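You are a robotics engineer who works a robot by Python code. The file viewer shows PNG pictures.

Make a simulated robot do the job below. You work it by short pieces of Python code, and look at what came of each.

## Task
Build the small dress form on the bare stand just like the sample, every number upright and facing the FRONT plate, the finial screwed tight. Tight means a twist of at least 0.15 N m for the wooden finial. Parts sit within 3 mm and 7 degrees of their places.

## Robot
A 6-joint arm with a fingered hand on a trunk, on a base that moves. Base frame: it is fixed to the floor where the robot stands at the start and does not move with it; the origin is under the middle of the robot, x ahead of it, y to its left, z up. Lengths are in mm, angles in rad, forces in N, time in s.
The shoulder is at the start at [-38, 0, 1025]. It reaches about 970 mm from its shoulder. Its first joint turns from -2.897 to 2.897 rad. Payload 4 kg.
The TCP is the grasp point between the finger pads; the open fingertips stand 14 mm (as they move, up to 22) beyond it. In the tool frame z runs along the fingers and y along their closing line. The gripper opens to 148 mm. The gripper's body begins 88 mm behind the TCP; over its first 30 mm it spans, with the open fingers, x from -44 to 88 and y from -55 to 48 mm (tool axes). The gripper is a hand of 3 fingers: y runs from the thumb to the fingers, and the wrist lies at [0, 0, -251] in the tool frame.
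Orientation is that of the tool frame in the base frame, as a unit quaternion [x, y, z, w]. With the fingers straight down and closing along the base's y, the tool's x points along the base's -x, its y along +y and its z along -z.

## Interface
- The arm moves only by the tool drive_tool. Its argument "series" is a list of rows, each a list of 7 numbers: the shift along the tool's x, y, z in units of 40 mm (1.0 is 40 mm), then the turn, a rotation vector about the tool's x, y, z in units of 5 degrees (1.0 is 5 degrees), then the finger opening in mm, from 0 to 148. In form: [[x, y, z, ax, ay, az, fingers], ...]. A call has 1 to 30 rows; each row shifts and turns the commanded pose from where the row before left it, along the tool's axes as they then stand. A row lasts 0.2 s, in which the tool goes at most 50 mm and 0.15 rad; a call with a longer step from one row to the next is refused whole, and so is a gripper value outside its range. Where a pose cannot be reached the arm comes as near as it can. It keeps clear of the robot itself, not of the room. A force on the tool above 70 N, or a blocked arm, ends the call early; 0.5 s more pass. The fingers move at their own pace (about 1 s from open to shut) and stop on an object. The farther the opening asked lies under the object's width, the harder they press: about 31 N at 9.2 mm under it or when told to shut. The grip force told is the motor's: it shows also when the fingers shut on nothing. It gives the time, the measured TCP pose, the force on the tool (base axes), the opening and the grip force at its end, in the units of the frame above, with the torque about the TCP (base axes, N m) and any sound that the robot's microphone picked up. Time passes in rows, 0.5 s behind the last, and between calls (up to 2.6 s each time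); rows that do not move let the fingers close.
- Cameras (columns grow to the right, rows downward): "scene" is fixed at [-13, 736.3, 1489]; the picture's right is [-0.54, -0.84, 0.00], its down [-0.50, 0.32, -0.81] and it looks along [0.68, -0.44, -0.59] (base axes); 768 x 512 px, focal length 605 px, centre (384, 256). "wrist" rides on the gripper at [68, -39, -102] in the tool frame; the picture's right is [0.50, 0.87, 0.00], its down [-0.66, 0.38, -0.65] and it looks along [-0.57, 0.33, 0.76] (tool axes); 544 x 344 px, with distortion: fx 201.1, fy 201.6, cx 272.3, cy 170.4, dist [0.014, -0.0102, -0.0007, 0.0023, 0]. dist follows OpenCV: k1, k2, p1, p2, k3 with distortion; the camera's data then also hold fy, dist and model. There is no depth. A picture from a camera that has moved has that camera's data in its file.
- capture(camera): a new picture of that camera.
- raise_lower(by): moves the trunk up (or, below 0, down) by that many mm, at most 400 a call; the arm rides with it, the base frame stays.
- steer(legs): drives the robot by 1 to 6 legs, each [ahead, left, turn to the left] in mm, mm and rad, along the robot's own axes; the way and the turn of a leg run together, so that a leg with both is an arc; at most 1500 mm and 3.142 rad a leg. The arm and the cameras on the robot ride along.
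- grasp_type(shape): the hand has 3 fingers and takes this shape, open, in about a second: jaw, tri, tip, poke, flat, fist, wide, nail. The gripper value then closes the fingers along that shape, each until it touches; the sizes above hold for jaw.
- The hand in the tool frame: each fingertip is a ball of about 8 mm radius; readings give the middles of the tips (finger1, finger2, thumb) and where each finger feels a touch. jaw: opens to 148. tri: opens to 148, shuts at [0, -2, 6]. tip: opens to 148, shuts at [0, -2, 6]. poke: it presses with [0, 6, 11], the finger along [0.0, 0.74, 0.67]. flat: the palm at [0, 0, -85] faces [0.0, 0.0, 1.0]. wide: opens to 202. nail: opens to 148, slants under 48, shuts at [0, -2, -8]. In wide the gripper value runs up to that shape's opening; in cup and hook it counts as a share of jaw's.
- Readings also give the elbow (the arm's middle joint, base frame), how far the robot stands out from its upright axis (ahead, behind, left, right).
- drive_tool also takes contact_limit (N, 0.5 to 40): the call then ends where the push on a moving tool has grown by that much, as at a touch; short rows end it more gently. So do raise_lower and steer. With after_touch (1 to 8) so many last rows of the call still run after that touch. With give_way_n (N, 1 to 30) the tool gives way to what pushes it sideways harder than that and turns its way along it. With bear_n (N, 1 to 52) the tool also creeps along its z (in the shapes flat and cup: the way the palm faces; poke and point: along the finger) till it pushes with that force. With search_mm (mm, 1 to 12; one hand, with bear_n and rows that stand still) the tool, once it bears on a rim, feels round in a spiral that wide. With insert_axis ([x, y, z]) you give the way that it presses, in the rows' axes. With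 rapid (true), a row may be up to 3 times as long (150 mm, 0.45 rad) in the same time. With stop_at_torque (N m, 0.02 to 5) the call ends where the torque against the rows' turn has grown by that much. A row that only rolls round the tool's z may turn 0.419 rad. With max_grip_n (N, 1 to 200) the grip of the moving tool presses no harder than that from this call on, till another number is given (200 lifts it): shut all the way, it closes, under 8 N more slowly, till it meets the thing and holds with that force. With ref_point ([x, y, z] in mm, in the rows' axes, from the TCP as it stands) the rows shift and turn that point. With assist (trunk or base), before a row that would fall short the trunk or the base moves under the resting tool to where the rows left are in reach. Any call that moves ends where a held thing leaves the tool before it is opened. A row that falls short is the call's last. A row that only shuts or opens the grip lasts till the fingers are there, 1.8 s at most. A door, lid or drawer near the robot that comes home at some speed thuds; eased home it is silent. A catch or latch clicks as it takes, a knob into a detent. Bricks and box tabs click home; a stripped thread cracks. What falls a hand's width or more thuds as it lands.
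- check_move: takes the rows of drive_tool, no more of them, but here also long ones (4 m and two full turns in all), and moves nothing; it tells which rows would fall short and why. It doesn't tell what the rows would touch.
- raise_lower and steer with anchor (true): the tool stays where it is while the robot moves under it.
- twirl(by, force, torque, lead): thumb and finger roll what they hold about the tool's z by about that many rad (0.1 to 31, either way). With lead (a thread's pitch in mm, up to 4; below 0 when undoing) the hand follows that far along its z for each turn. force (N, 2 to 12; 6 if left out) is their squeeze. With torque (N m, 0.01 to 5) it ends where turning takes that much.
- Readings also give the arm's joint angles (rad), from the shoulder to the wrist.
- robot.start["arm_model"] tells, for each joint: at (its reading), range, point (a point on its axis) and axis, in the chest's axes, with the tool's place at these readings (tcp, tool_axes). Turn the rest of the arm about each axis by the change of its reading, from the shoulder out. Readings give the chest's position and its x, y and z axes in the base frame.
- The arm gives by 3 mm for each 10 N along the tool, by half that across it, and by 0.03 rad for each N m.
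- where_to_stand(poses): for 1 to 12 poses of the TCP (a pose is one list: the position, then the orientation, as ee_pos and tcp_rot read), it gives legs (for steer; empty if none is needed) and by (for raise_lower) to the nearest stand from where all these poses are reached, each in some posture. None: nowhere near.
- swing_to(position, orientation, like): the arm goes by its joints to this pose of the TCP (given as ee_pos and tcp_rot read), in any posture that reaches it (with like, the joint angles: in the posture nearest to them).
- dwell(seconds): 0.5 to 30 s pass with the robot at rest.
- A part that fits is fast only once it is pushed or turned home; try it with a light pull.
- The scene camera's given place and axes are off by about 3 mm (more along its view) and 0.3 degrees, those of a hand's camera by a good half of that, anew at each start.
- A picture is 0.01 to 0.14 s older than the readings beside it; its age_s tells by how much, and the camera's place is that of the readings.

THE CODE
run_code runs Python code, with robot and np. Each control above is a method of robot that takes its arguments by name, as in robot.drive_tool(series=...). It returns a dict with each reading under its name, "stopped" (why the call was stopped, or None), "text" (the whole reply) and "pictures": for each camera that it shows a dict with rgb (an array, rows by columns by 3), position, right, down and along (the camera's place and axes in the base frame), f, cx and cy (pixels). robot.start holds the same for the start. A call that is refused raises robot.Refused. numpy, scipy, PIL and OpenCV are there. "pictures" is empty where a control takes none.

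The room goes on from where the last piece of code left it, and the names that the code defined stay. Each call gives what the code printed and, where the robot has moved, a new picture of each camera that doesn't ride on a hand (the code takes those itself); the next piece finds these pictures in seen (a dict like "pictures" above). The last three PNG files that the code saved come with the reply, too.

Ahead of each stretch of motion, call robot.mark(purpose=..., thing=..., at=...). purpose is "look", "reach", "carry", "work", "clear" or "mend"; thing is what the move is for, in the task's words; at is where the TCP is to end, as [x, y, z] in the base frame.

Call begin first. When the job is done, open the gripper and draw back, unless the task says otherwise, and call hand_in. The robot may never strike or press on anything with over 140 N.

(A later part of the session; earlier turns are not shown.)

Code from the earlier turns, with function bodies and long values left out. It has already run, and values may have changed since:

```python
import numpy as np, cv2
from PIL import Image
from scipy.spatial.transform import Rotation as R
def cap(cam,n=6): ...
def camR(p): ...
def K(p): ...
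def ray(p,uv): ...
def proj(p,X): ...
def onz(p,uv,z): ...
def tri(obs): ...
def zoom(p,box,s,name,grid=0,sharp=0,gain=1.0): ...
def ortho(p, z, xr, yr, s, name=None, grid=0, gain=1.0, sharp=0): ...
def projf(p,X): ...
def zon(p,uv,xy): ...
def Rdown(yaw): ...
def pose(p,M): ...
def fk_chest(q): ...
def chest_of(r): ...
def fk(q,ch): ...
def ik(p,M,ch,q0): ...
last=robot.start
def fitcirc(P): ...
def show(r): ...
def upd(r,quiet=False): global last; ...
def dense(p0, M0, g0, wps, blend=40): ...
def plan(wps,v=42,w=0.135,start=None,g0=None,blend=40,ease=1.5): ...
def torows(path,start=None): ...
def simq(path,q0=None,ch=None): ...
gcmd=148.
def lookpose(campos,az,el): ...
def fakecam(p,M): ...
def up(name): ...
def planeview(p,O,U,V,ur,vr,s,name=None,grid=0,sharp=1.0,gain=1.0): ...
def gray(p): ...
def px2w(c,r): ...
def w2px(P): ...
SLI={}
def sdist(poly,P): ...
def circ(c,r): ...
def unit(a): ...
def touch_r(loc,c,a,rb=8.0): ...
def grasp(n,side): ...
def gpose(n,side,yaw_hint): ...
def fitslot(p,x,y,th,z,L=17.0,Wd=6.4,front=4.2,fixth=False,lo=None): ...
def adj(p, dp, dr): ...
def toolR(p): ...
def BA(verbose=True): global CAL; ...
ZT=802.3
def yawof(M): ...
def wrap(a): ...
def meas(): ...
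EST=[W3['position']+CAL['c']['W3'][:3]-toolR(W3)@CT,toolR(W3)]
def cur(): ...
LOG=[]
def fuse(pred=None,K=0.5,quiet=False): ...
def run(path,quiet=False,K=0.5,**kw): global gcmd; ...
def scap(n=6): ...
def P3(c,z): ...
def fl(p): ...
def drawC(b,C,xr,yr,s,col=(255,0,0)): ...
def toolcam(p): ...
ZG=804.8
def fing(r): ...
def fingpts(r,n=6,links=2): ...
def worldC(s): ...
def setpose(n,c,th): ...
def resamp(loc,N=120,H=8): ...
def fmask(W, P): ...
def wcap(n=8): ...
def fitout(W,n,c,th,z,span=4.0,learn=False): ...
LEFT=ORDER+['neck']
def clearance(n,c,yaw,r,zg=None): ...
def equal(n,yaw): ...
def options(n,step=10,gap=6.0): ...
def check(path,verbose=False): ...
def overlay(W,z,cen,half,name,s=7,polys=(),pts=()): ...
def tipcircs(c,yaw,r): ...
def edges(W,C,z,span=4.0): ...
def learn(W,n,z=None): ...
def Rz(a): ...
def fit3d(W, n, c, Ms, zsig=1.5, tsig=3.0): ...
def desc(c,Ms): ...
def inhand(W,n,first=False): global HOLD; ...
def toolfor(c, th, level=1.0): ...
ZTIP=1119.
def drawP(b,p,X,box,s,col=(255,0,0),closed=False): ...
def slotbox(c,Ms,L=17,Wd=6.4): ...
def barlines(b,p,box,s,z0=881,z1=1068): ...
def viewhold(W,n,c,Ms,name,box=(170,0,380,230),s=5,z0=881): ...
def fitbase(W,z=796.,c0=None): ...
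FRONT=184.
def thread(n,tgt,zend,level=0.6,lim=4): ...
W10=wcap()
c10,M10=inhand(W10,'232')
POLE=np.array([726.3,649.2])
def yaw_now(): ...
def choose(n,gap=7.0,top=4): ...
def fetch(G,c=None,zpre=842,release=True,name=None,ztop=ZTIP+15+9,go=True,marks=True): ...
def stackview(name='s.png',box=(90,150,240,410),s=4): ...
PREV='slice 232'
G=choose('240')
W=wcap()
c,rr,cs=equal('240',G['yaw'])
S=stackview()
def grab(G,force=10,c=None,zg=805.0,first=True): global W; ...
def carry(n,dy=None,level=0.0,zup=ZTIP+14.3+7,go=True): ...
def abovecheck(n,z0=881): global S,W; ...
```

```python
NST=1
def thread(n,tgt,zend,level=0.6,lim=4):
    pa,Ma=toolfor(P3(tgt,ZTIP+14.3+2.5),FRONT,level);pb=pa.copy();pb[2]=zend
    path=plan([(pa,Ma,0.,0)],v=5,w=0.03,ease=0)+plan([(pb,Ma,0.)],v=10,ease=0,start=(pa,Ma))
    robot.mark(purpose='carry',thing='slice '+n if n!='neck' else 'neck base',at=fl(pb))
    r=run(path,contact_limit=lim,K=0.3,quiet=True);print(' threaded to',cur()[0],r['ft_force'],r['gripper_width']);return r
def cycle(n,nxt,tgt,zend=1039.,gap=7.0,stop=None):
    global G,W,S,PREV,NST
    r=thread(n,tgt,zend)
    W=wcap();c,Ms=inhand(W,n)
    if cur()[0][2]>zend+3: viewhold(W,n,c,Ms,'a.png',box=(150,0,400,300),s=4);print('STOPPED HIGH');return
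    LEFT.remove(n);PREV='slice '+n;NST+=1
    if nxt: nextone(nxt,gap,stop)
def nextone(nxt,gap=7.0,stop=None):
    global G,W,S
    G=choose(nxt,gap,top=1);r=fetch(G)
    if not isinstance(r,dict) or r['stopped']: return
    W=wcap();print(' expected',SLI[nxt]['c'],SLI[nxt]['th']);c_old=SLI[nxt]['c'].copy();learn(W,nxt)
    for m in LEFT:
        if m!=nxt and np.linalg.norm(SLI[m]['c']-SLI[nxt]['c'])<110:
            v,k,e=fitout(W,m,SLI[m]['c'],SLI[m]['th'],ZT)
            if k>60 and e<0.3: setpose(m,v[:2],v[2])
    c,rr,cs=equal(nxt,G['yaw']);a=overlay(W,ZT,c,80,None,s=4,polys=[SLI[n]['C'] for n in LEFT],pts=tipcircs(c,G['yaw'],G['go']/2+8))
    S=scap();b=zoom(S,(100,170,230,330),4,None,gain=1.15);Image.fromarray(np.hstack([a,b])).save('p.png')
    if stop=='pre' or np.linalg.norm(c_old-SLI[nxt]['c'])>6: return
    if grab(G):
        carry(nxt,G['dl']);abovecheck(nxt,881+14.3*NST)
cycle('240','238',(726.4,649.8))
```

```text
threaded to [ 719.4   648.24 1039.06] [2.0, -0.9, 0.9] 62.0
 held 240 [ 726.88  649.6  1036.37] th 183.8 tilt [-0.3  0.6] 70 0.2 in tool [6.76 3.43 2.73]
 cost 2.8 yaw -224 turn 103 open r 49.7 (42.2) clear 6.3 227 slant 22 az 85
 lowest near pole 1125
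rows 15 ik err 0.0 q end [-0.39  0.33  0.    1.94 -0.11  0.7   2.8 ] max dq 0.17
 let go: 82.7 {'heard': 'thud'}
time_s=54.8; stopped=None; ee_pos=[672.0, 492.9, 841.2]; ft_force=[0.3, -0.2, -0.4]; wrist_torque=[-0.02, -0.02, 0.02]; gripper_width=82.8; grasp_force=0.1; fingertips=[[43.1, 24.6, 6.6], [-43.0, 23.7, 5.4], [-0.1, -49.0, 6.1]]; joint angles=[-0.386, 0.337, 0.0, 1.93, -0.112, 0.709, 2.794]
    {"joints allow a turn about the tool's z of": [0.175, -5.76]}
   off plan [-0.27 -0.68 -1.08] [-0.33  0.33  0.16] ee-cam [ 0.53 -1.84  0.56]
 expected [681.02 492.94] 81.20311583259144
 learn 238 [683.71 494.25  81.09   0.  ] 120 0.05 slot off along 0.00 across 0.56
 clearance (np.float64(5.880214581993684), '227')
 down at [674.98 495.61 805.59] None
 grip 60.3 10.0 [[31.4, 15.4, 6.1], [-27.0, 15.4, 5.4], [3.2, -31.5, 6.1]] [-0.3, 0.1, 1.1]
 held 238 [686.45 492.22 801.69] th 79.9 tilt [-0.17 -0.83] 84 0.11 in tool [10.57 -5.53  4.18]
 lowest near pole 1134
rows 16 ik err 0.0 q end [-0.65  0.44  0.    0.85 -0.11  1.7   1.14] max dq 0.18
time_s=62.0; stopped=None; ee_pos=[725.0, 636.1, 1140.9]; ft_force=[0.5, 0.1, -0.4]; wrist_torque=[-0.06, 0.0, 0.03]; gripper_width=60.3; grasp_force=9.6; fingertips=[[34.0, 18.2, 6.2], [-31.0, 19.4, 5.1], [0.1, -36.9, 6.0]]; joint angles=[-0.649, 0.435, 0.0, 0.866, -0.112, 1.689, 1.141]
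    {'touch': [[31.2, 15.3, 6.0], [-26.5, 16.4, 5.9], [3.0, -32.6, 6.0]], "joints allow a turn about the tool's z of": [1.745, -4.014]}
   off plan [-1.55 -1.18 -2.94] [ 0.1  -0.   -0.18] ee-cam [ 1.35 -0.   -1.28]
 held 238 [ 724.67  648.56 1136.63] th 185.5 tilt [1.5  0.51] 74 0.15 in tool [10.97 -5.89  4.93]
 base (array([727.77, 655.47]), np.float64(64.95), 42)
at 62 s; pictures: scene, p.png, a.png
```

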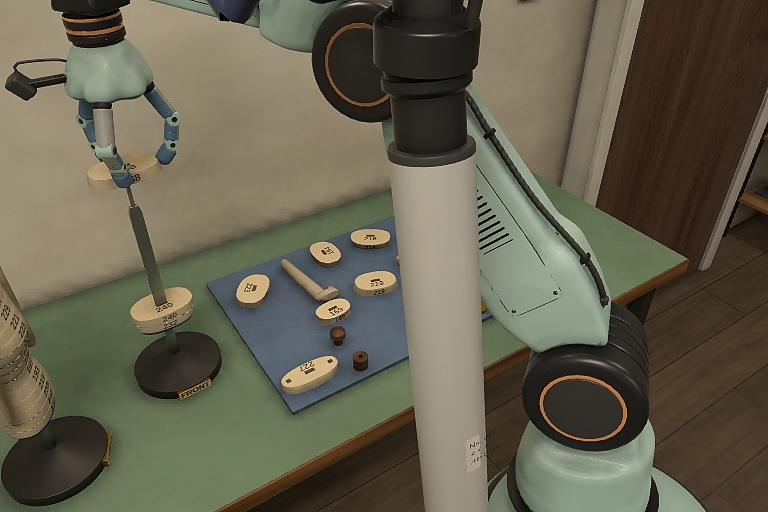

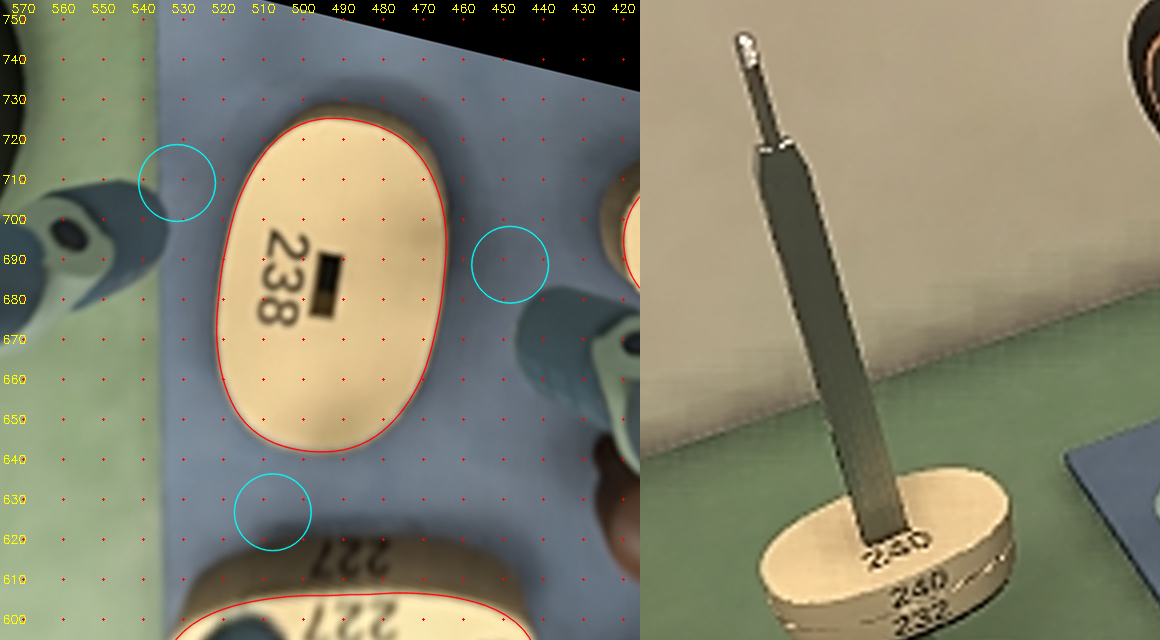

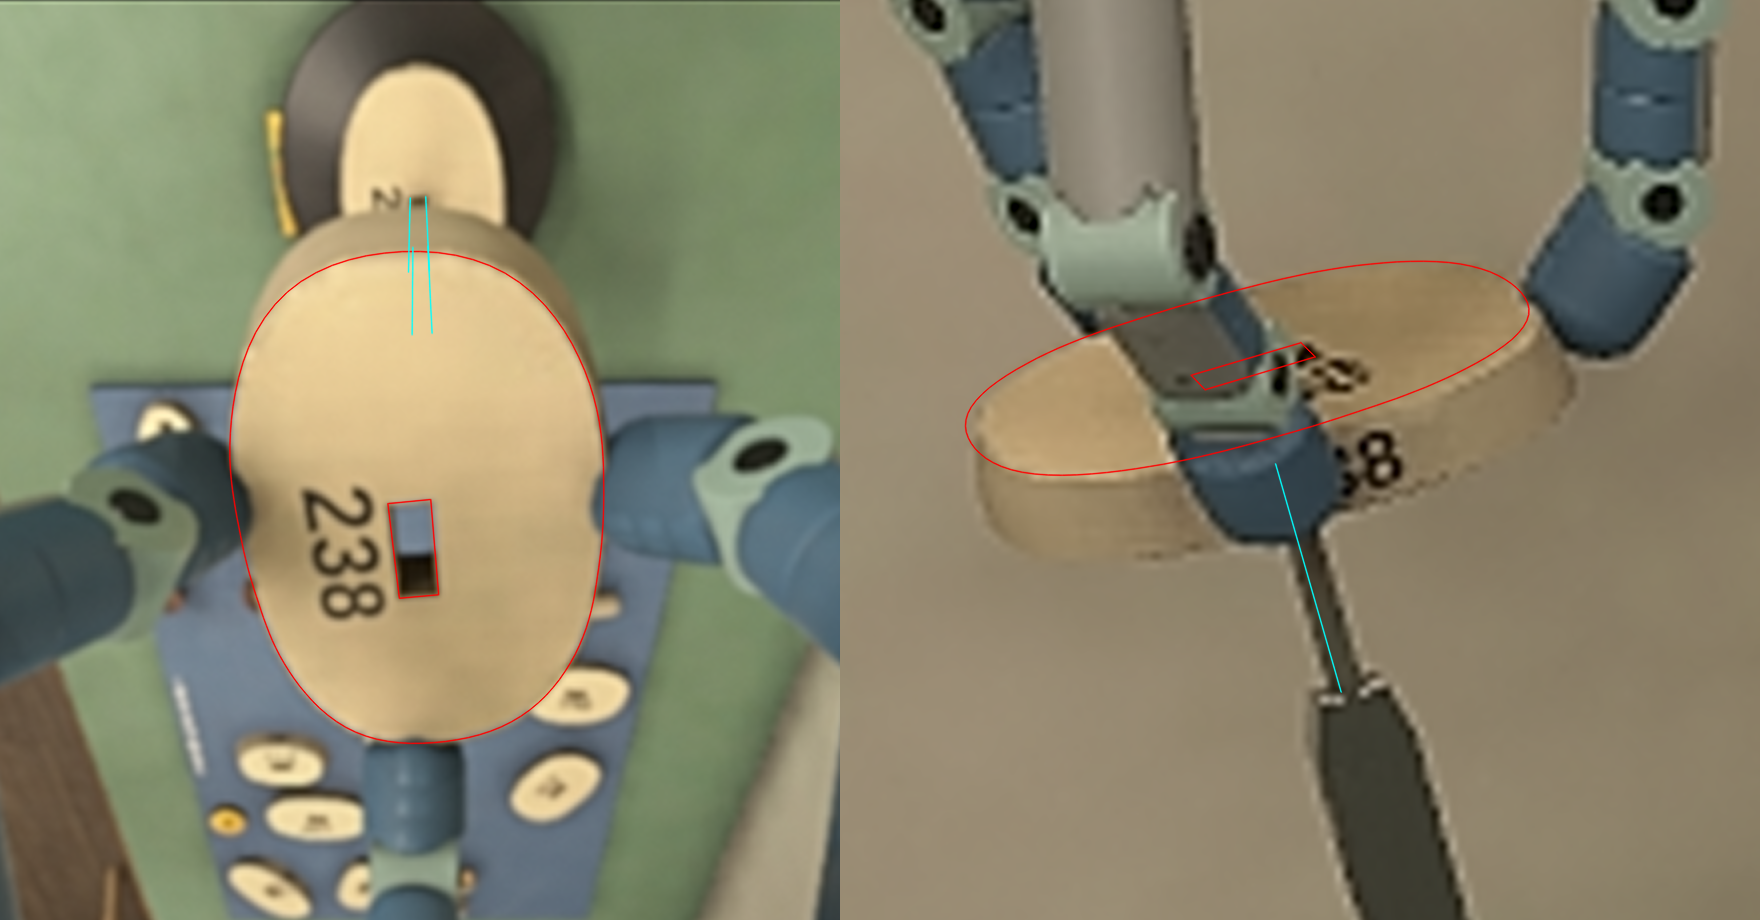

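```python
import inspect
def fetch(G,c=None,zpre=842,release=True,name=None,ztop=ZTIP+15+9,go=True):
    n=G['n']
    if c is None: c=equal(n,G['yaw'])[0]
    p0,M0=cur();y0=yaw_now();d=G['yaw']-y0;name=name or 'slice '+n
    gr=max(G['go'],round(last['gripper_width']+20)) if release else gcmd
    if abs(gr-G['go'])<4: gr=G['go']
    u=c-p0[:2];L=np.linalg.norm(u);u/=L
    a=P3(p0[:2],max(ztop+8,p0[2]+15));b=P3(p0[:2]+u*min(135,L*0.85),a[2]-2);e=P3(c,zpre+70);m=(b+e)/2+[0,0,10]
    path=plan([(a,Rdown(y0+0.08*d),gr,28),(b,Rdown(y0+0.3*d),G['go'],50),(m,Rdown(y0+0.62*d),G['go'],80),(e,Rdown(y0+0.96*d),G['go'],50),(P3(c,zpre),Rdown(G['yaw']),G['go'])],v=44,w=0.142,g0=gr)
    path=[(p,M,gr if np.linalg.norm(p[:2]-p0[:2])<60 else G['go']) for p,M,g in path]
    near=[p[0][2] for p in path if 18<np.linalg.norm(p[0][:2]-p0[:2])<90];print(' lowest near pole %.0f'%min(near))
    if not check(path) or not go: return path
    if release:
        robot.mark(purpose='clear',thing=PREV,at=fl(a));r=run([(p0,M0,gr)],quiet=True,K=0.2);print(' let go:',r['gripper_width'],{k:v for k,v in r.items() if 'sound' in k or 'hear' in k or k=='touch'})
    robot.mark(purpose='reach',thing=name,at=fl(P3(c,ZG)));path=[(p+cur()[0]-p0 if i<2 else p,M,g) for i,(p,M,g) in enumerate(path)]
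    return run(path,K=0.8)
FORCE={'219':8,'193':8,'169':8}
def grab(G,force=None,c=None,zg=803.0,first=True):
    global W
    n=G['n'];yaw=G['yaw'];force=force or FORCE.get(n,10)
    if c is None: c=equal(n,yaw)[0]
    cl=clearance(n,c,yaw,G['go']/2+8);print(' clearance',cl)
    if cl[0]<2: return False
    p0,M0=cur();a=P3(c,max(p0[2]-14,826))
    r=run(plan([(a,Rdown(yaw),G['go'],5),(P3(c,zg),Rdown(yaw),G['go'])],v=10,ease=0),contact_limit=2.5,K=0.3,quiet=True)
    print(' down at',cur()[0],r.get('touch'),r['ft_force'])
    if cur()[0][2]>808: return False
    p0,M0=cur();r=run([(p0,M0,0.)],max_grip_n=force,K=0.2,quiet=True)
    print(' grip',r['gripper_width'],r['grasp_force'],r.get('touch'),r['ft_force'])
    if not r.get('touch') or any(t is None for t in r['touch']): return False
    if first: W=wcap();inhand(W,n,True)
    return True
cycle('238','219',(726.7,649.7))
```

```text
threaded to [ 726.66  637.61 1042.67] [-1.1, 0.1, -0.3] 60.4
 held 238 [ 727.24  650.09 1037.5 ] th 183.9 tilt [0.42 0.42] 69 0.21 in tool [10.86 -6.13  5.24]
STOPPED HIGH
at 67 s; pictures: scene, a.png
```

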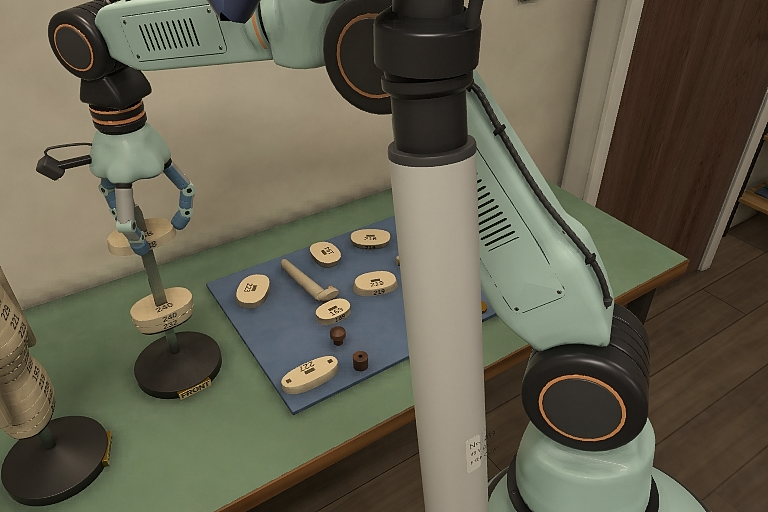

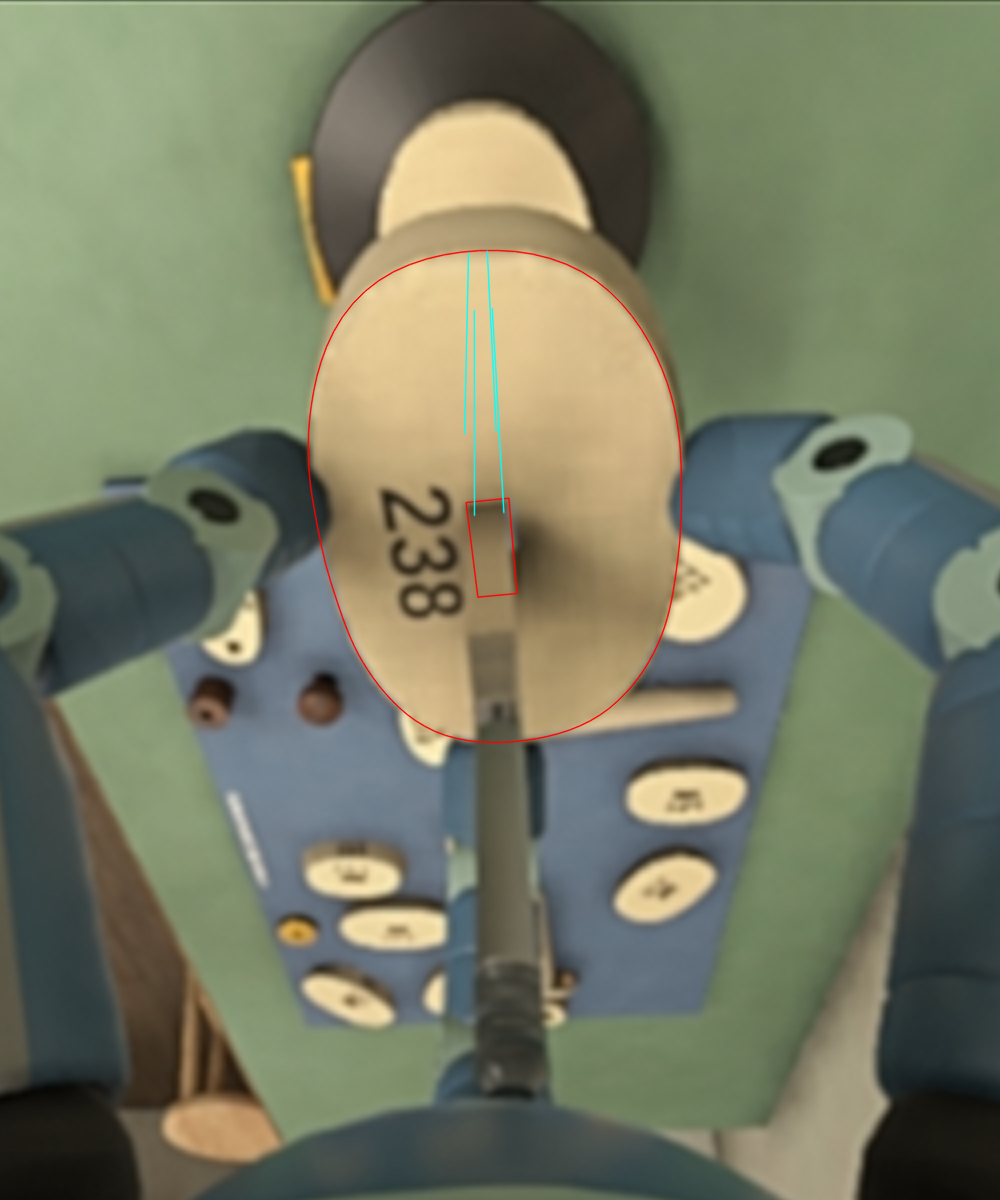

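```python
def fuse(pred=None,K=0.5,quiet=False):
    pm,Mm,pc=meas()
    if pred is None: EST[0],EST[1]=pm,Mm;return
    dp=pm-pred[0];dr=R.from_matrix(Mm@pred[1].T).as_rotvec();LOG.append((dp,dr,np.array(last['ee_pos'])-pc))
    if np.linalg.norm(dp)>6 or np.linalg.norm(dr)>0.025: K=1
    EST[0]=pred[0]+K*dp;EST[1]=R.from_rotvec(K*dr).as_matrix()@pred[1]
    if not quiet: print('   off plan',dp,np.degrees(dr))
def cycle(n,nxt,tgt=None,zend=1039.,gap=7.0,stop=None):
    global G,W,S,PREV,NST
    r=thread(n,POLE if tgt is None else tgt,zend)
    W=wcap();c,Ms=inhand(W,n)
    if cur()[0][2]>zend+7: viewhold(W,n,c,Ms,'a.png',box=(150,0,400,300),s=4);print('STOPPED HIGH');return
    LEFT.remove(n);PREV='slice '+n;NST+=1
    if nxt: nextone(nxt,gap,stop)
POLE=np.array([726.8,649.7])
LEFT.remove('238');PREV='slice 238';NST+=1
nextone('219')
```

```text
cost 0.4 yaw -137 turn 21 open r 48.1 (40.7) clear 23.5 221 slant 19 az 90
 lowest near pole 1150
rows 16 ik err 0.0 q end [0.1  0.36 0.   1.87 0.03 0.72 0.68] max dq 0.16
 let go: 79.8 {}
time_s=71.5; stopped=None; ee_pos=[717.4, 278.6, 840.1]; ft_force=[-0.2, -0.3, 0.2]; wrist_torque=[-0.01, 0.03, 0.03]; gripper_width=79.9; grasp_force=0.1; fingertips=[[41.9, 23.9, 6.9], [-40.5, 23.9, 4.8], [0.6, -47.8, 5.6]]; joint angles=[0.103, 0.36, 0.0, 1.871, 0.037, 0.728, 0.672]
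    {"joints allow a turn about the tool's z of": [2.269, -3.665]}
   off plan [-0.19  1.59 -1.7 ] [0.34 0.07 0.36]
 expected [719.65 284.52] 163.49574510064966
 learn 219 [721.59 285.43 163.09  -0.  ] 109 0.05 slot off along 0.51 across 0.69
 clearance (np.float64(25.56983427677232), '221')
 down at [720.22 278.1  803.26] [[41.4, 24.8, 14.5], None, None] [0.2, 0.2, 0.5]
 grip 57.2 8.2 [[30.9, 15.3, 9.9], [-27.3, 14.9, 7.6], [2.1, -31.1, 9.3]] [0.5, 0.2, 1.8]
 held 219 [723.42 287.42 801.03] th 160.2 tilt [ 0.62 -0.45] 93 0.14 in tool [ 8.72 -4.66  2.4 ]
 lowest near pole 1143
rows 14 ik err 0.0 q end [-0.65  0.45  0.    0.84 -0.11  1.7   1.02] max dq 0.13
time_s=77.9; stopped=None; ee_pos=[728.7, 639.9, 1139.9]; ft_force=[-0.1, -0.1, 0.1]; wrist_torque=[-0.03, 0.0, -0.02]; gripper_width=54.7; grasp_force=8.5; fingertips=[[32.7, 17.7, 4.3], [-26.5, 13.8, 3.8], [-0.5, -34.4, 5.5]]; joint angles=[-0.653, 0.461, 0.0, 0.827, -0.119, 1.703, 1.026]
    {'touch': [[29.8, 14.7, 6.0], [-21.6, 11.9, 9.8], [3.3, -30.4, 7.7]], "joints allow a turn about the tool's z of": [1.92, -4.014]}
   off plan [ 1.34 -0.18 -3.11] [-0.17 -0.21 -0.27]
 held 219 [ 728.19  653.07 1134.06] th 188.4 tilt [ 4.4  -6.95] 73 0.18 in tool [12.07 -5.79  6.11]
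 base (array([726.32, 650.14]), np.float64(65.61), 42)
at 78 s; pictures: scene, p.png, a.png
```

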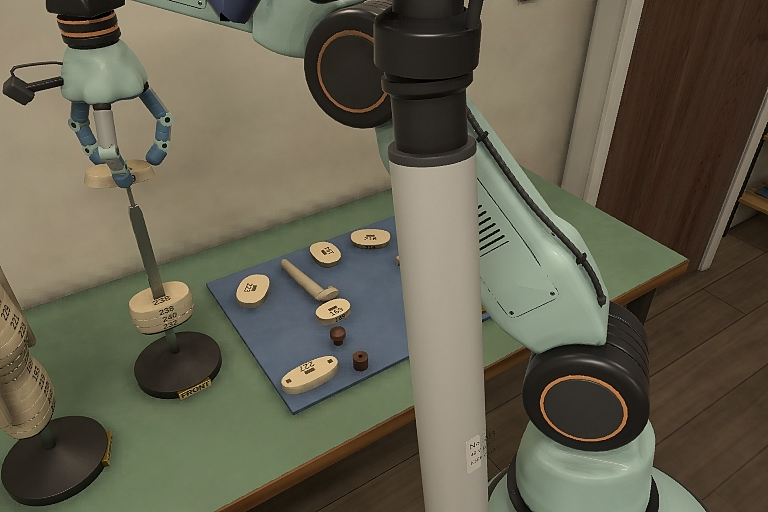

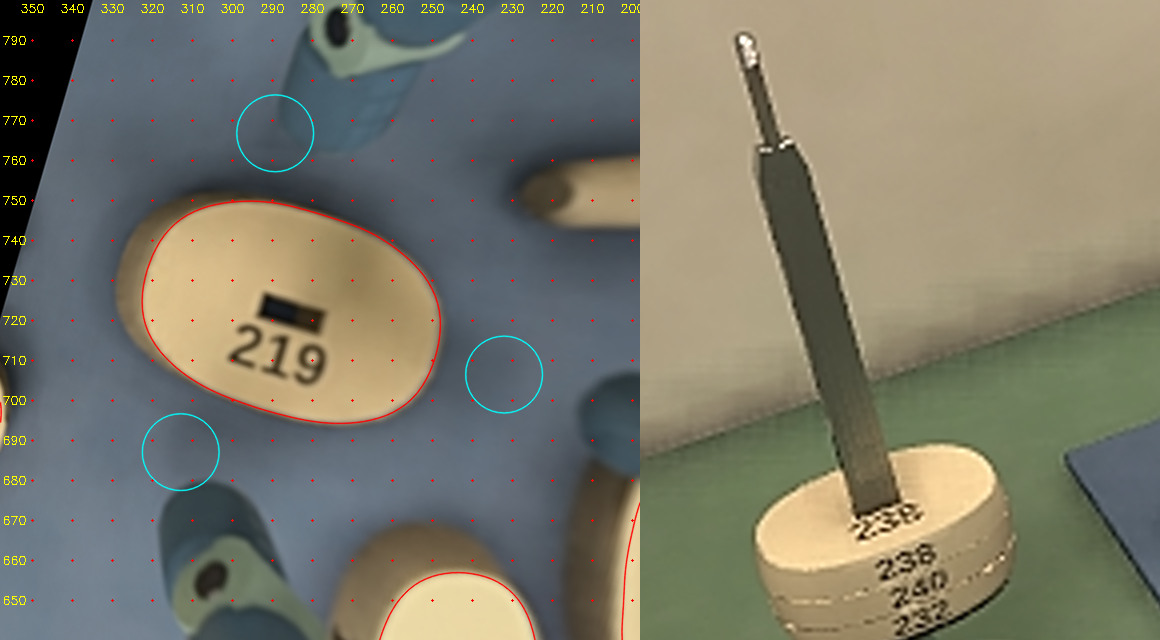

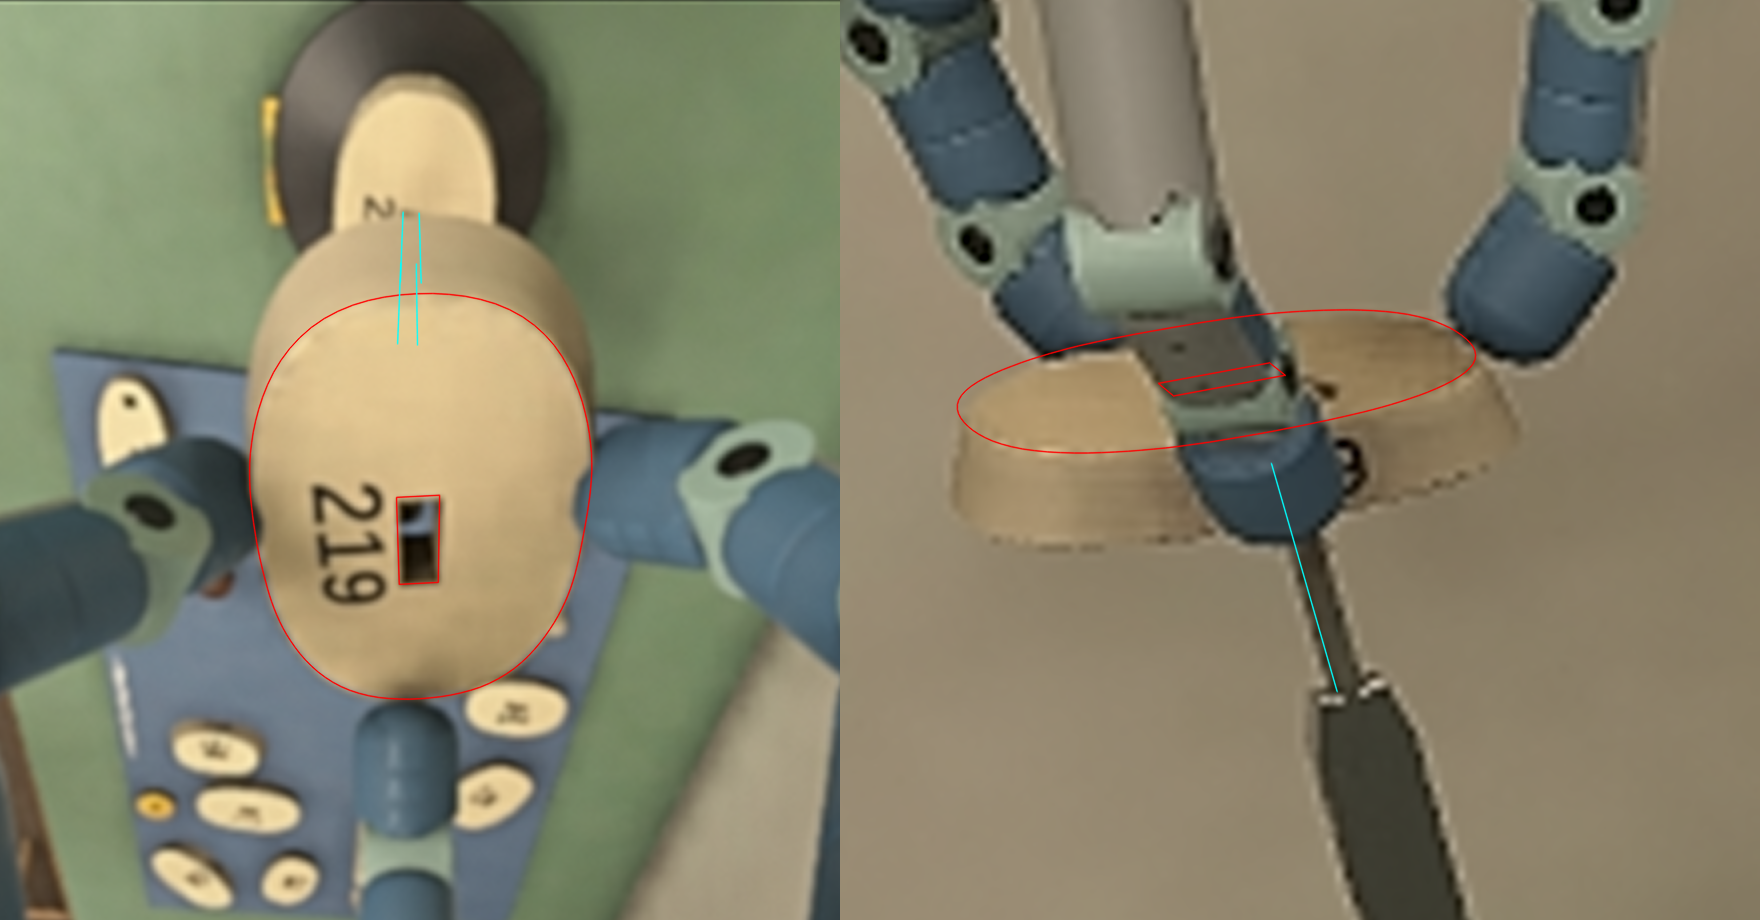

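```python
pa,Ma=toolfor(P3(POLE,ZTIP+14.3+1.5),FRONT,0.9);pb=pa.copy();pb[2]=1041
path=plan([(pa,Ma,0.,0)],v=5,w=0.07,ease=0)+plan([(pb,Ma,0.)],v=10,ease=0,start=(pa,Ma))
robot.mark(purpose='carry',thing='slice 219',at=fl(pb))
r=run(path,contact_limit=4,K=0.3)
W=wcap();c,Ms=inhand(W,'219');viewhold(W,'219',c,Ms,'a.png',box=(150,0,400,300),s=4)
```

```text
time_s=83.1; stopped=None; ee_pos=[725.8, 637.9, 1043.2]; ft_force=[-0.7, 0.2, -1.0]; wrist_torque=[0.01, 0.02, 0.05]; gripper_width=54.0; grasp_force=8.0; fingertips=[[32.1, 18.7, 4.5], [-23.5, 14.0, 4.6], [-0.5, -34.4, 5.5]]; joint angles=[-0.691, 0.436, 0.0, 1.168, -0.257, 1.426, 1.19]
    {'touch': [[29.1, 13.6, 6.3], [-22.5, 13.4, 12.5], [3.8, -28.6, 6.8]], "joints allow a turn about the tool's z of": [1.745, -4.189]}
   off plan [0.28 0.66 2.07] [-0.39  0.03  0.23]
 held 219 [ 727.03  649.11 1033.5 ] th 182.6 tilt [-0.11 -2.1 ] 66 0.17 in tool [11.5  -5.35  6.71]
at 83 s; pictures: scene, a.png
```

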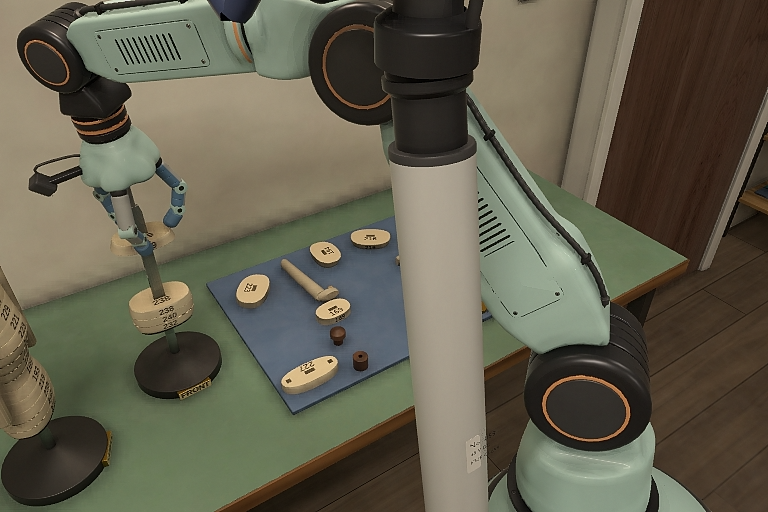

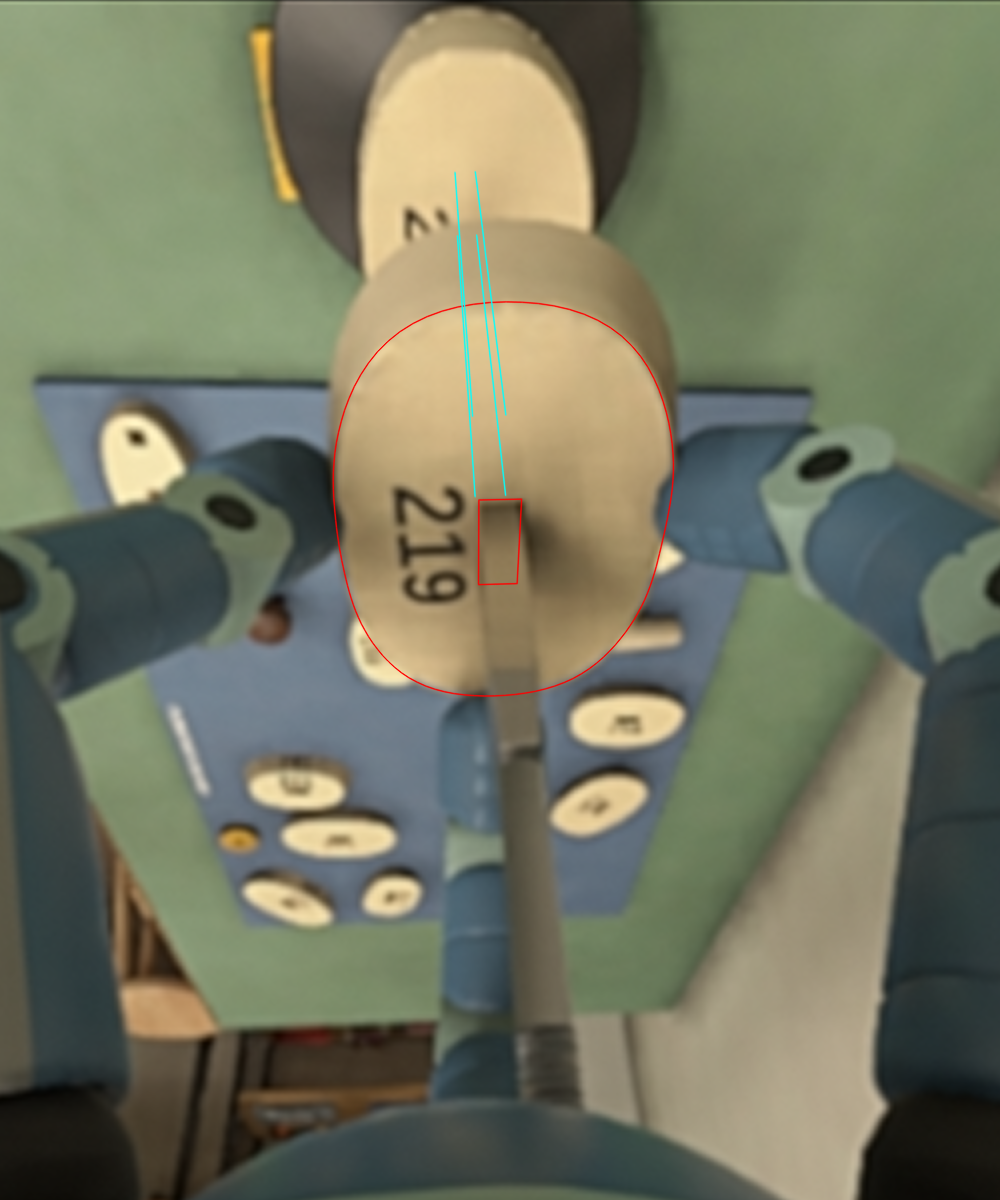

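```python
LEFT.remove('219');PREV='slice 219';NST+=1
setpose('193',(624.2,243.8),85.65)
options('193',gap=6)
print(yaw_now())
G=choose('193',6.0,top=8)
```

```text
193 d 0 yaw 56 [623.85 239.21] r 36.9 open 43.3 slant [ 0. 21. 21.] clear 1.0 221
193 d 10 yaw 66 [627.64 239.73] r 36.6 open 43.2 slant [ 8. 24.  9.] clear 10.2 221
193 d 20 yaw 76 [630.14 241.48] r 36.2 open 42.7 slant [17. 23.  7.] clear 10.0 221
193 d 30 yaw 86 [630.96 243.74] r 36.1 open 42.7 slant [20. 24.  2.] clear 3.0 221
193 d 40 yaw 96 [630.34 246.08] r 36.3 open 42.9 slant [25. 15.  3.] clear -2.6 221
193 d 50 yaw 106 [628.15 248.12] r 36.6 open 43.4 slant [27.  7. 14.] clear -5.9 221
193 d 60 yaw 116 [624.61 249.13] r 36.9 open 43.5 slant [25.  0. 25.] clear -7.0 221
193 d 70 yaw 126 [620.95 248.66] r 36.6 open 43.4 slant [14.  7. 27.] clear -8.3 221
193 d 80 yaw 136 [618.48 246.98] r 36.3 open 42.9 slant [ 3. 15. 25.] clear -8.9 221
193 d 90 yaw 146 [617.51 244.76] r 36.1 open 42.7 slant [ 2. 24. 20.] clear -8.7 221
193 d 100 yaw 156 [617.98 242.41] r 36.2 open 42.7 slant [ 7. 23. 17.] clear -7.2 221
193 d 110 yaw 166 [620.18 240.3 ] r 36.6 open 43.2 slant [ 9. 24.  8.] clear -4.9 221
-116.78497753558062
 cost 1.1 yaw -39 turn 98 open r 42.6 (36.1) clear 6.4 221 slant 22 az 85
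 cost 1.1 yaw -44 turn 98 open r 42.7 (36.2) clear 10.0 221 slant 23 az 80
 cost 1.1 yaw -54 turn 98 open r 43.2 (36.6) clear 10.2 221 slant 24 az 70
 cost 1.3 yaw -174 turn 98 open r 43.2 (36.6) clear 10.2 221 slant 24 az 50
 cost 2.0 yaw -164 turn 98 open r 42.7 (36.2) clear 10.0 221 slant 23 az 40
 cost 2.1 yaw -179 turn 98 open r 43.3 (36.8) clear 5.3 221 slant 23 az 55
 cost 2.1 yaw -49 turn 98 open r 43.4 (36.4) clear 13.9 221 slant 32 az 75
 cost 2.2 yaw -59 turn 98 open r 43.3 (36.8) clear 5.3 221 slant 23 az 65
at 83 s; pictures: none, as the robot has not moved
```

```python
G=dict(n='193',yaw=-57.5,dl=98.,go=71.)
def preview(G):
    global W,S
    n=G['n'];W=wcap();print(' expected',SLI[n]['c'],SLI[n]['th']);c_old=SLI[n]['c'].copy();learn(W,n)
    for m in LEFT:
        if m!=n and np.linalg.norm(SLI[m]['c']-SLI[n]['c'])<110:
            v,k,e=fitout(W,m,SLI[m]['c'],SLI[m]['th'],ZT)
            if k>60 and e<0.3: setpose(m,v[:2],v[2])
    c,rr,cs=equal(n,G['yaw']);a=overlay(W,ZT,c,80,None,s=4,polys=[SLI[m]['C'] for m in LEFT],pts=tipcircs(c,G['yaw'],G['go']/2+8))
    S=scap();b=zoom(S,(100,170,230,330),4,None,gain=1.15);Image.fromarray(np.hstack([a,b])).save('p.png')
    return np.linalg.norm(c_old-SLI[n]['c'])<6
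r=fetch(G)
if preview(G) and grab(G,force=4,zg=804.0):
    p0,M0=cur();robot.mark(purpose='carry',thing='slice 193',at=fl(P3(POLE,1039)))
    r=run(plan([(p0+[0,0,20],M0,0.)],v=12),K=0.3)
    W=wcap();c,Ms=inhand(W,'193');viewhold(W,'193',c,Ms,'a.png',box=(150,30,400,250),s=4)
```

```text
lowest near pole 1150
rows 17 ik err 0.0 q end [ 0.23  0.2   0.    2.17  0.08  0.59 -0.86] max dq 0.18
 let go: 71.2 {}
time_s=88.0; stopped=None; ee_pos=[627.3, 240.9, 841.6]; ft_force=[-0.5, 0.5, -0.2]; wrist_torque=[0.03, 0.03, -0.01]; gripper_width=71.2; grasp_force=0.0; fingertips=[[37.5, 22.8, 6.2], [-37.9, 21.3, 6.6], [-0.8, -43.2, 6.4]]; joint angles=[0.222, 0.201, 0.0, 2.162, 0.079, 0.599, -0.855]
    {"joints allow a turn about the tool's z of": [3.84, -2.094]}
   off plan [ 0.46  2.06 -0.1 ] [0.21 0.07 0.01]
 expected [624.2 243.8] 85.65
 learn 193 [623.82 242.64  85.72  -0.  ] 120 0.07 slot off along -0.10 across -0.17
 clearance (np.float64(6.404301198652215), '221')
time_s=90.4; stopped=stopped in row 4: the force on the tool changed by as much as was asked; the commanded pose now lies on the row's line, as far along as the tool got; ee_pos=[626.9, 237.1, 803.4]; ft_force=[-0.3, 0.2, 0.2]; wrist_torque=[-0.01, -0.04, -0.01]; gripper_width=71.5; grasp_force=0.1; fingertips=[[37.5, 22.8, 6.2], [-37.1, 21.7, 6.0], [-0.8, -43.2, 6.4]]; joint angles=[0.229, 0.288, 0.0, 2.176, 0.094, 0.497, -0.878]
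    {"joints allow a turn about the tool's z of": [3.84, -2.094], 'stopped in row 4': "the force on the tool changed by as much as was asked; the commanded pose now lies on the row's line, as far along as the tool got"}
 down at [626.79 237.5  803.92] None [-0.3, 0.2, 0.2]
 grip 52.7 4.2 [[25.7, 13.6, 7.2], [-23.8, 15.7, 7.7], [3.2, -28.3, 8.1]] [0.0, 0.2, 2.0]
 held 193 [623.63 243.93 801.5 ] th 84.2 tilt [-0.01  0.23] 91 0.08 in tool [7.11 0.75 2.46]
time_s=93.0; stopped=None; ee_pos=[624.4, 238.3, 823.1]; ft_force=[0.4, 0.3, -0.2]; wrist_torque=[-0.01, -0.03, -0.01]; gripper_width=51.3; grasp_force=4.4; fingertips=[[29.3, 17.4, 6.4], [-27.9, 16.4, 6.1], [0.0, -32.0, 5.4]]; joint angles=[0.232, 0.241, 0.0, 2.175, 0.089, 0.548, -0.874]
    {'touch': [[24.9, 14.2, 7.1], [-22.1, 14.5, 6.9], [3.2, -27.1, 6.8]], "joints allow a turn about the tool's z of": [3.84, -2.094]}
   off plan [-2.62  0.76 -0.26] [ 0.02 -0.02 -0.06]
 held 193 [622.92 242.81 817.74] th 83.5 tilt [ 2.22 -2.39] 80 0.11 in tool [5.92 0.09 6.14]
code27:5: RuntimeWarning: invalid value encountered in cast
  uv=(projf(p,X)-box[:2]+0.5)*s-0.5;cv2.polylines(b,[np.round(uv*8).astype(np.int32)],closed,col,1,cv2.LINE_AA,3)
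at 93 s; pictures: scene, p.png, a.png
```

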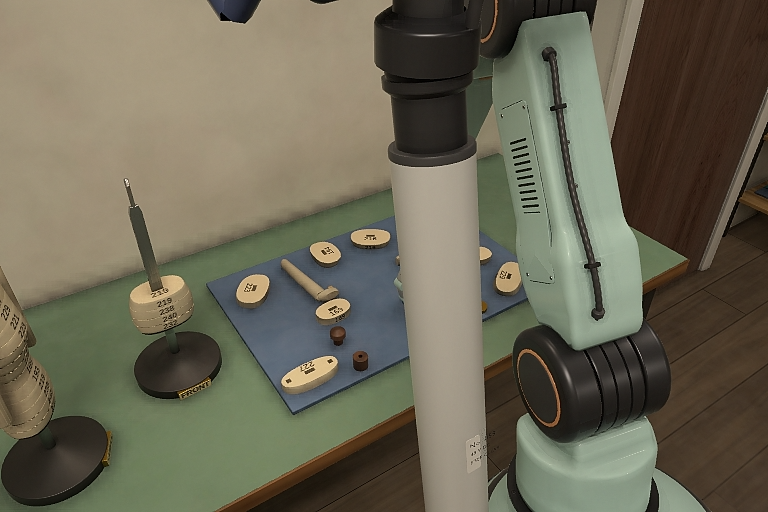

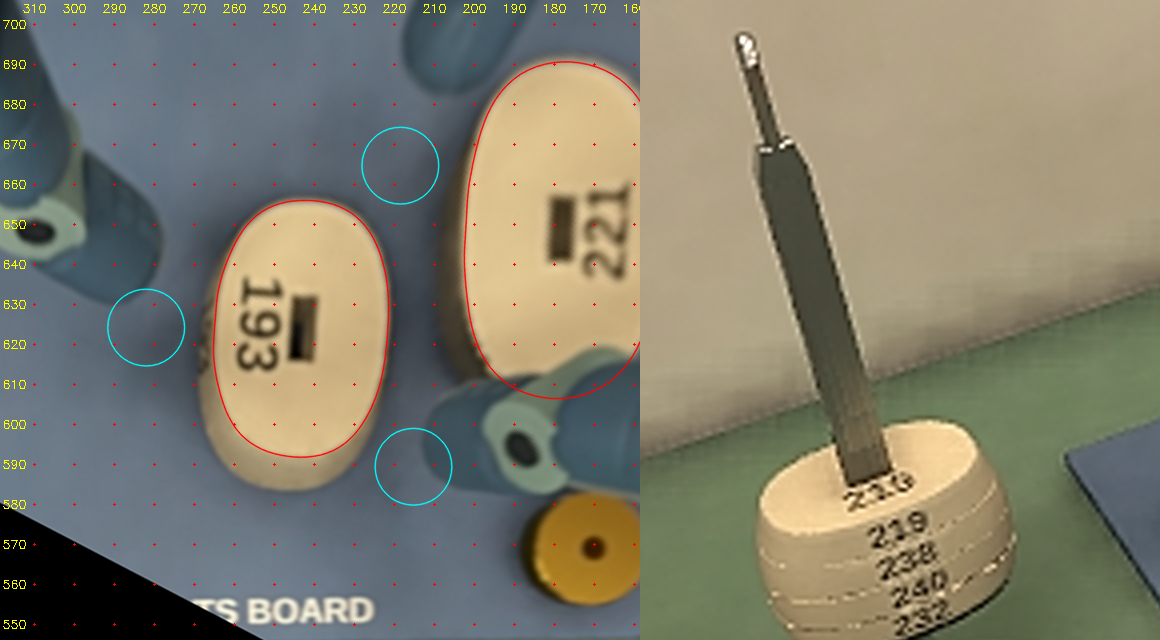

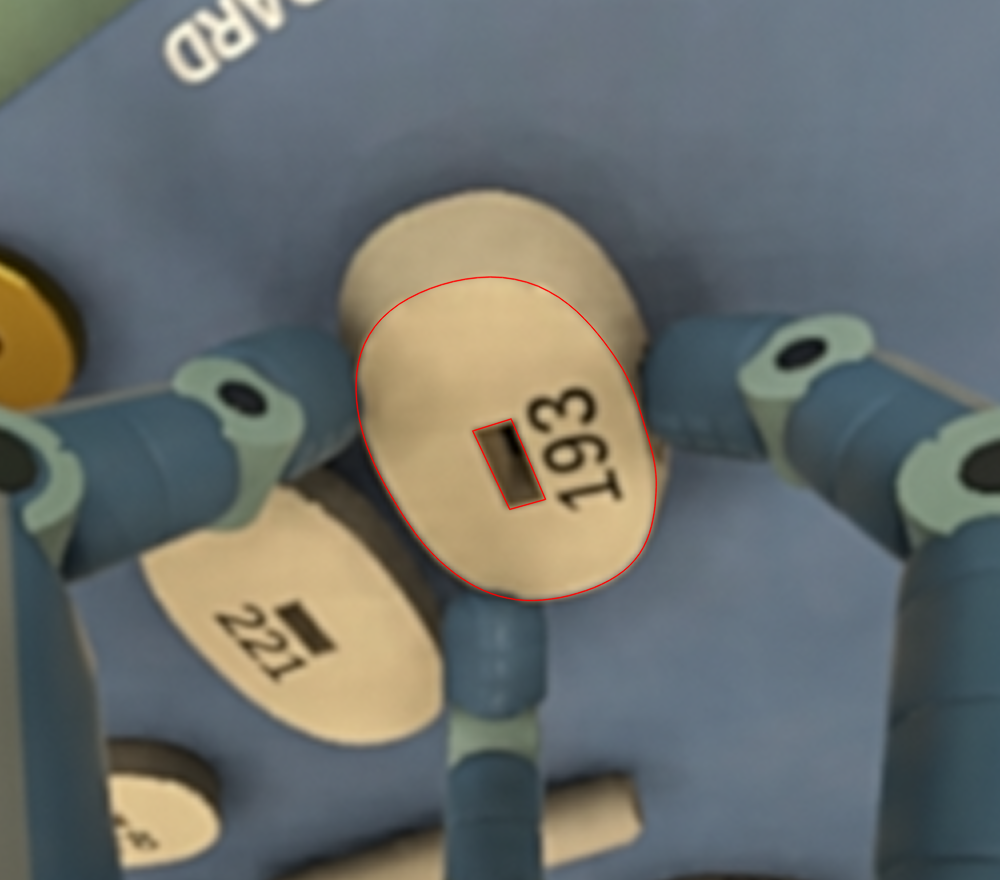

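```python
Wa=W
r=upd(robot.dwell(seconds=1.0));print(r.get('touch'))
W=wcap();c,Ms=inhand(W,'193');viewhold(W,'193',c,Ms,'a.png',box=(150,30,400,250),s=4)
a=gray(Wa)[130:162,265:305].astype(np.float32);b=gray(W)[130:162,265:305].astype(np.float32)
wm=np.eye(2,3,dtype=np.float32);print(cv2.findTransformECC(a,b,wm,cv2.MOTION_TRANSLATION)[1])
```

```text
time_s=94.0; stopped=None; ee_pos=[624.5, 238.5, 823.0]; ft_force=[-0.4, -0.3, 0.4]; wrist_torque=[0.01, 0.01, 0.0]; gripper_width=51.3; grasp_force=4.2; fingertips=[[29.3, 17.4, 6.4], [-27.9, 16.4, 6.1], [0.0, -32.0, 5.4]]; joint angles=[0.232, 0.241, 0.0, 2.175, 0.087, 0.548, -0.873]
    {'mean force': [0.07, -0.1, -0.28], 'touch': [[25.1, 13.7, 7.9], [-21.6, 15.5, 7.4], [3.4, -26.4, 7.0]]}
[[25.1, 13.7, 7.9], [-21.6, 15.5, 7.4], [3.4, -26.4, 7.0]]
 held 193 [622.83 242.83 817.9 ] th 83.2 tilt [ 2.34 -2.75] 80 0.11 in tool [5.98 0.03 5.98]
[[ 1.    0.    0.  ]
 [ 0.    1.   -0.01]]
at 94 s; pictures: scene, a.png
```

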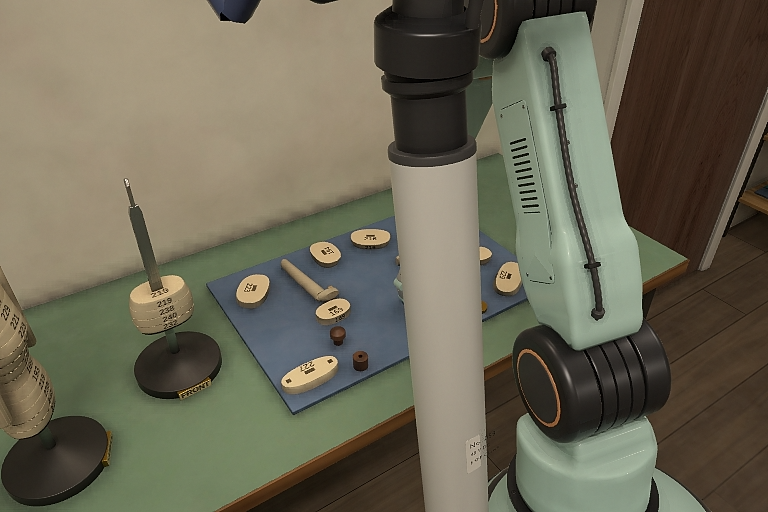

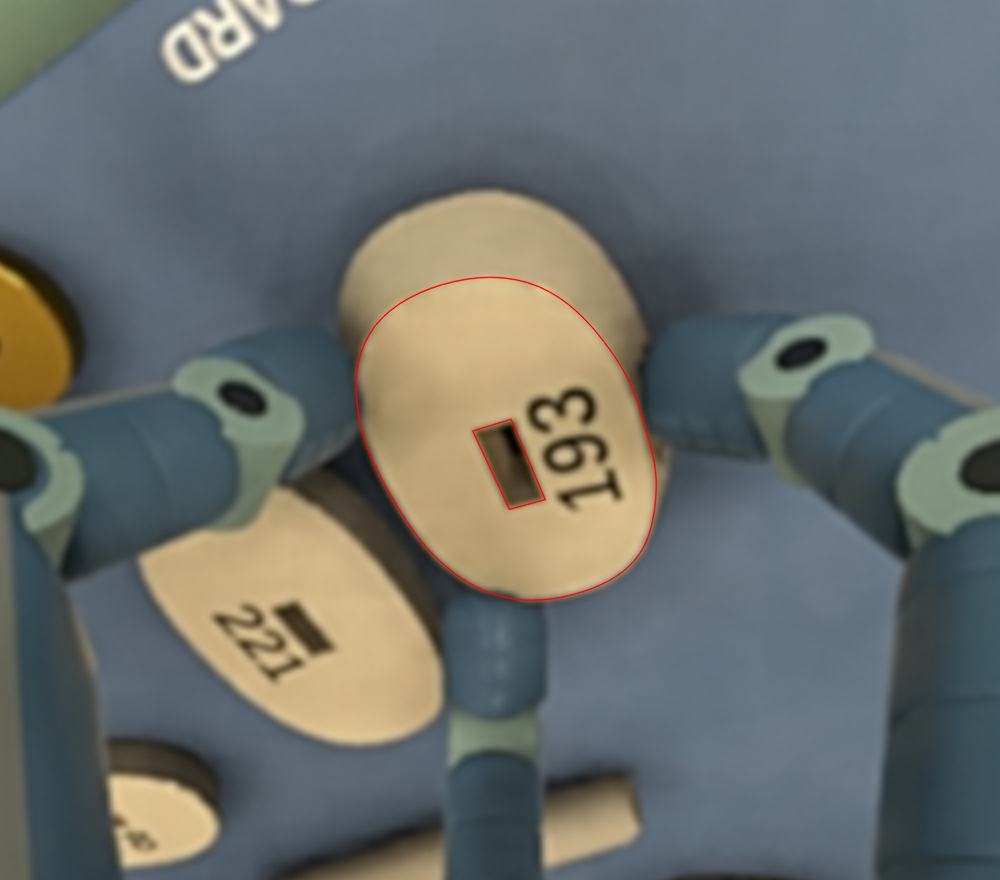

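```python
r=carry('193',G['dl'],level=0.7,zup=ZTIP+14.3+9);abovecheck('193',881+14.3*NST)
```

```text
lowest near pole 1149
rows 17 ik err 0.0 q end [-0.67  0.46  0.    0.81 -0.11  1.68 -1.69] max dq 0.13
time_s=97.8; stopped=None; ee_pos=[729.3, 656.8, 1147.1]; ft_force=[-0.2, 0.0, -0.3]; wrist_torque=[-0.03, 0.01, -0.02]; gripper_width=50.3; grasp_force=4.1; fingertips=[[29.3, 17.4, 6.4], [-28.0, 15.9, 5.7], [0.8, -32.3, 5.6]]; joint angles=[-0.674, 0.471, 0.0, 0.791, -0.112, 1.695, -1.684]
    {'touch': [[24.9, 13.0, 7.9], [-21.5, 15.3, 7.0], [4.1, -27.5, 6.7]], "joints allow a turn about the tool's z of": [4.538, -1.222]}
   off plan [-1.    3.23 -0.42] [-0.41  0.08  0.17]
 held 193 [ 726.5   652.37 1141.35] th 184.8 tilt [1.95 0.69] 80 0.16 in tool [ 5.55 -0.22  6.63]
 base (array([727.43, 647.62]), np.float64(65.87), 59)
at 98 s; pictures: scene, a.png
```

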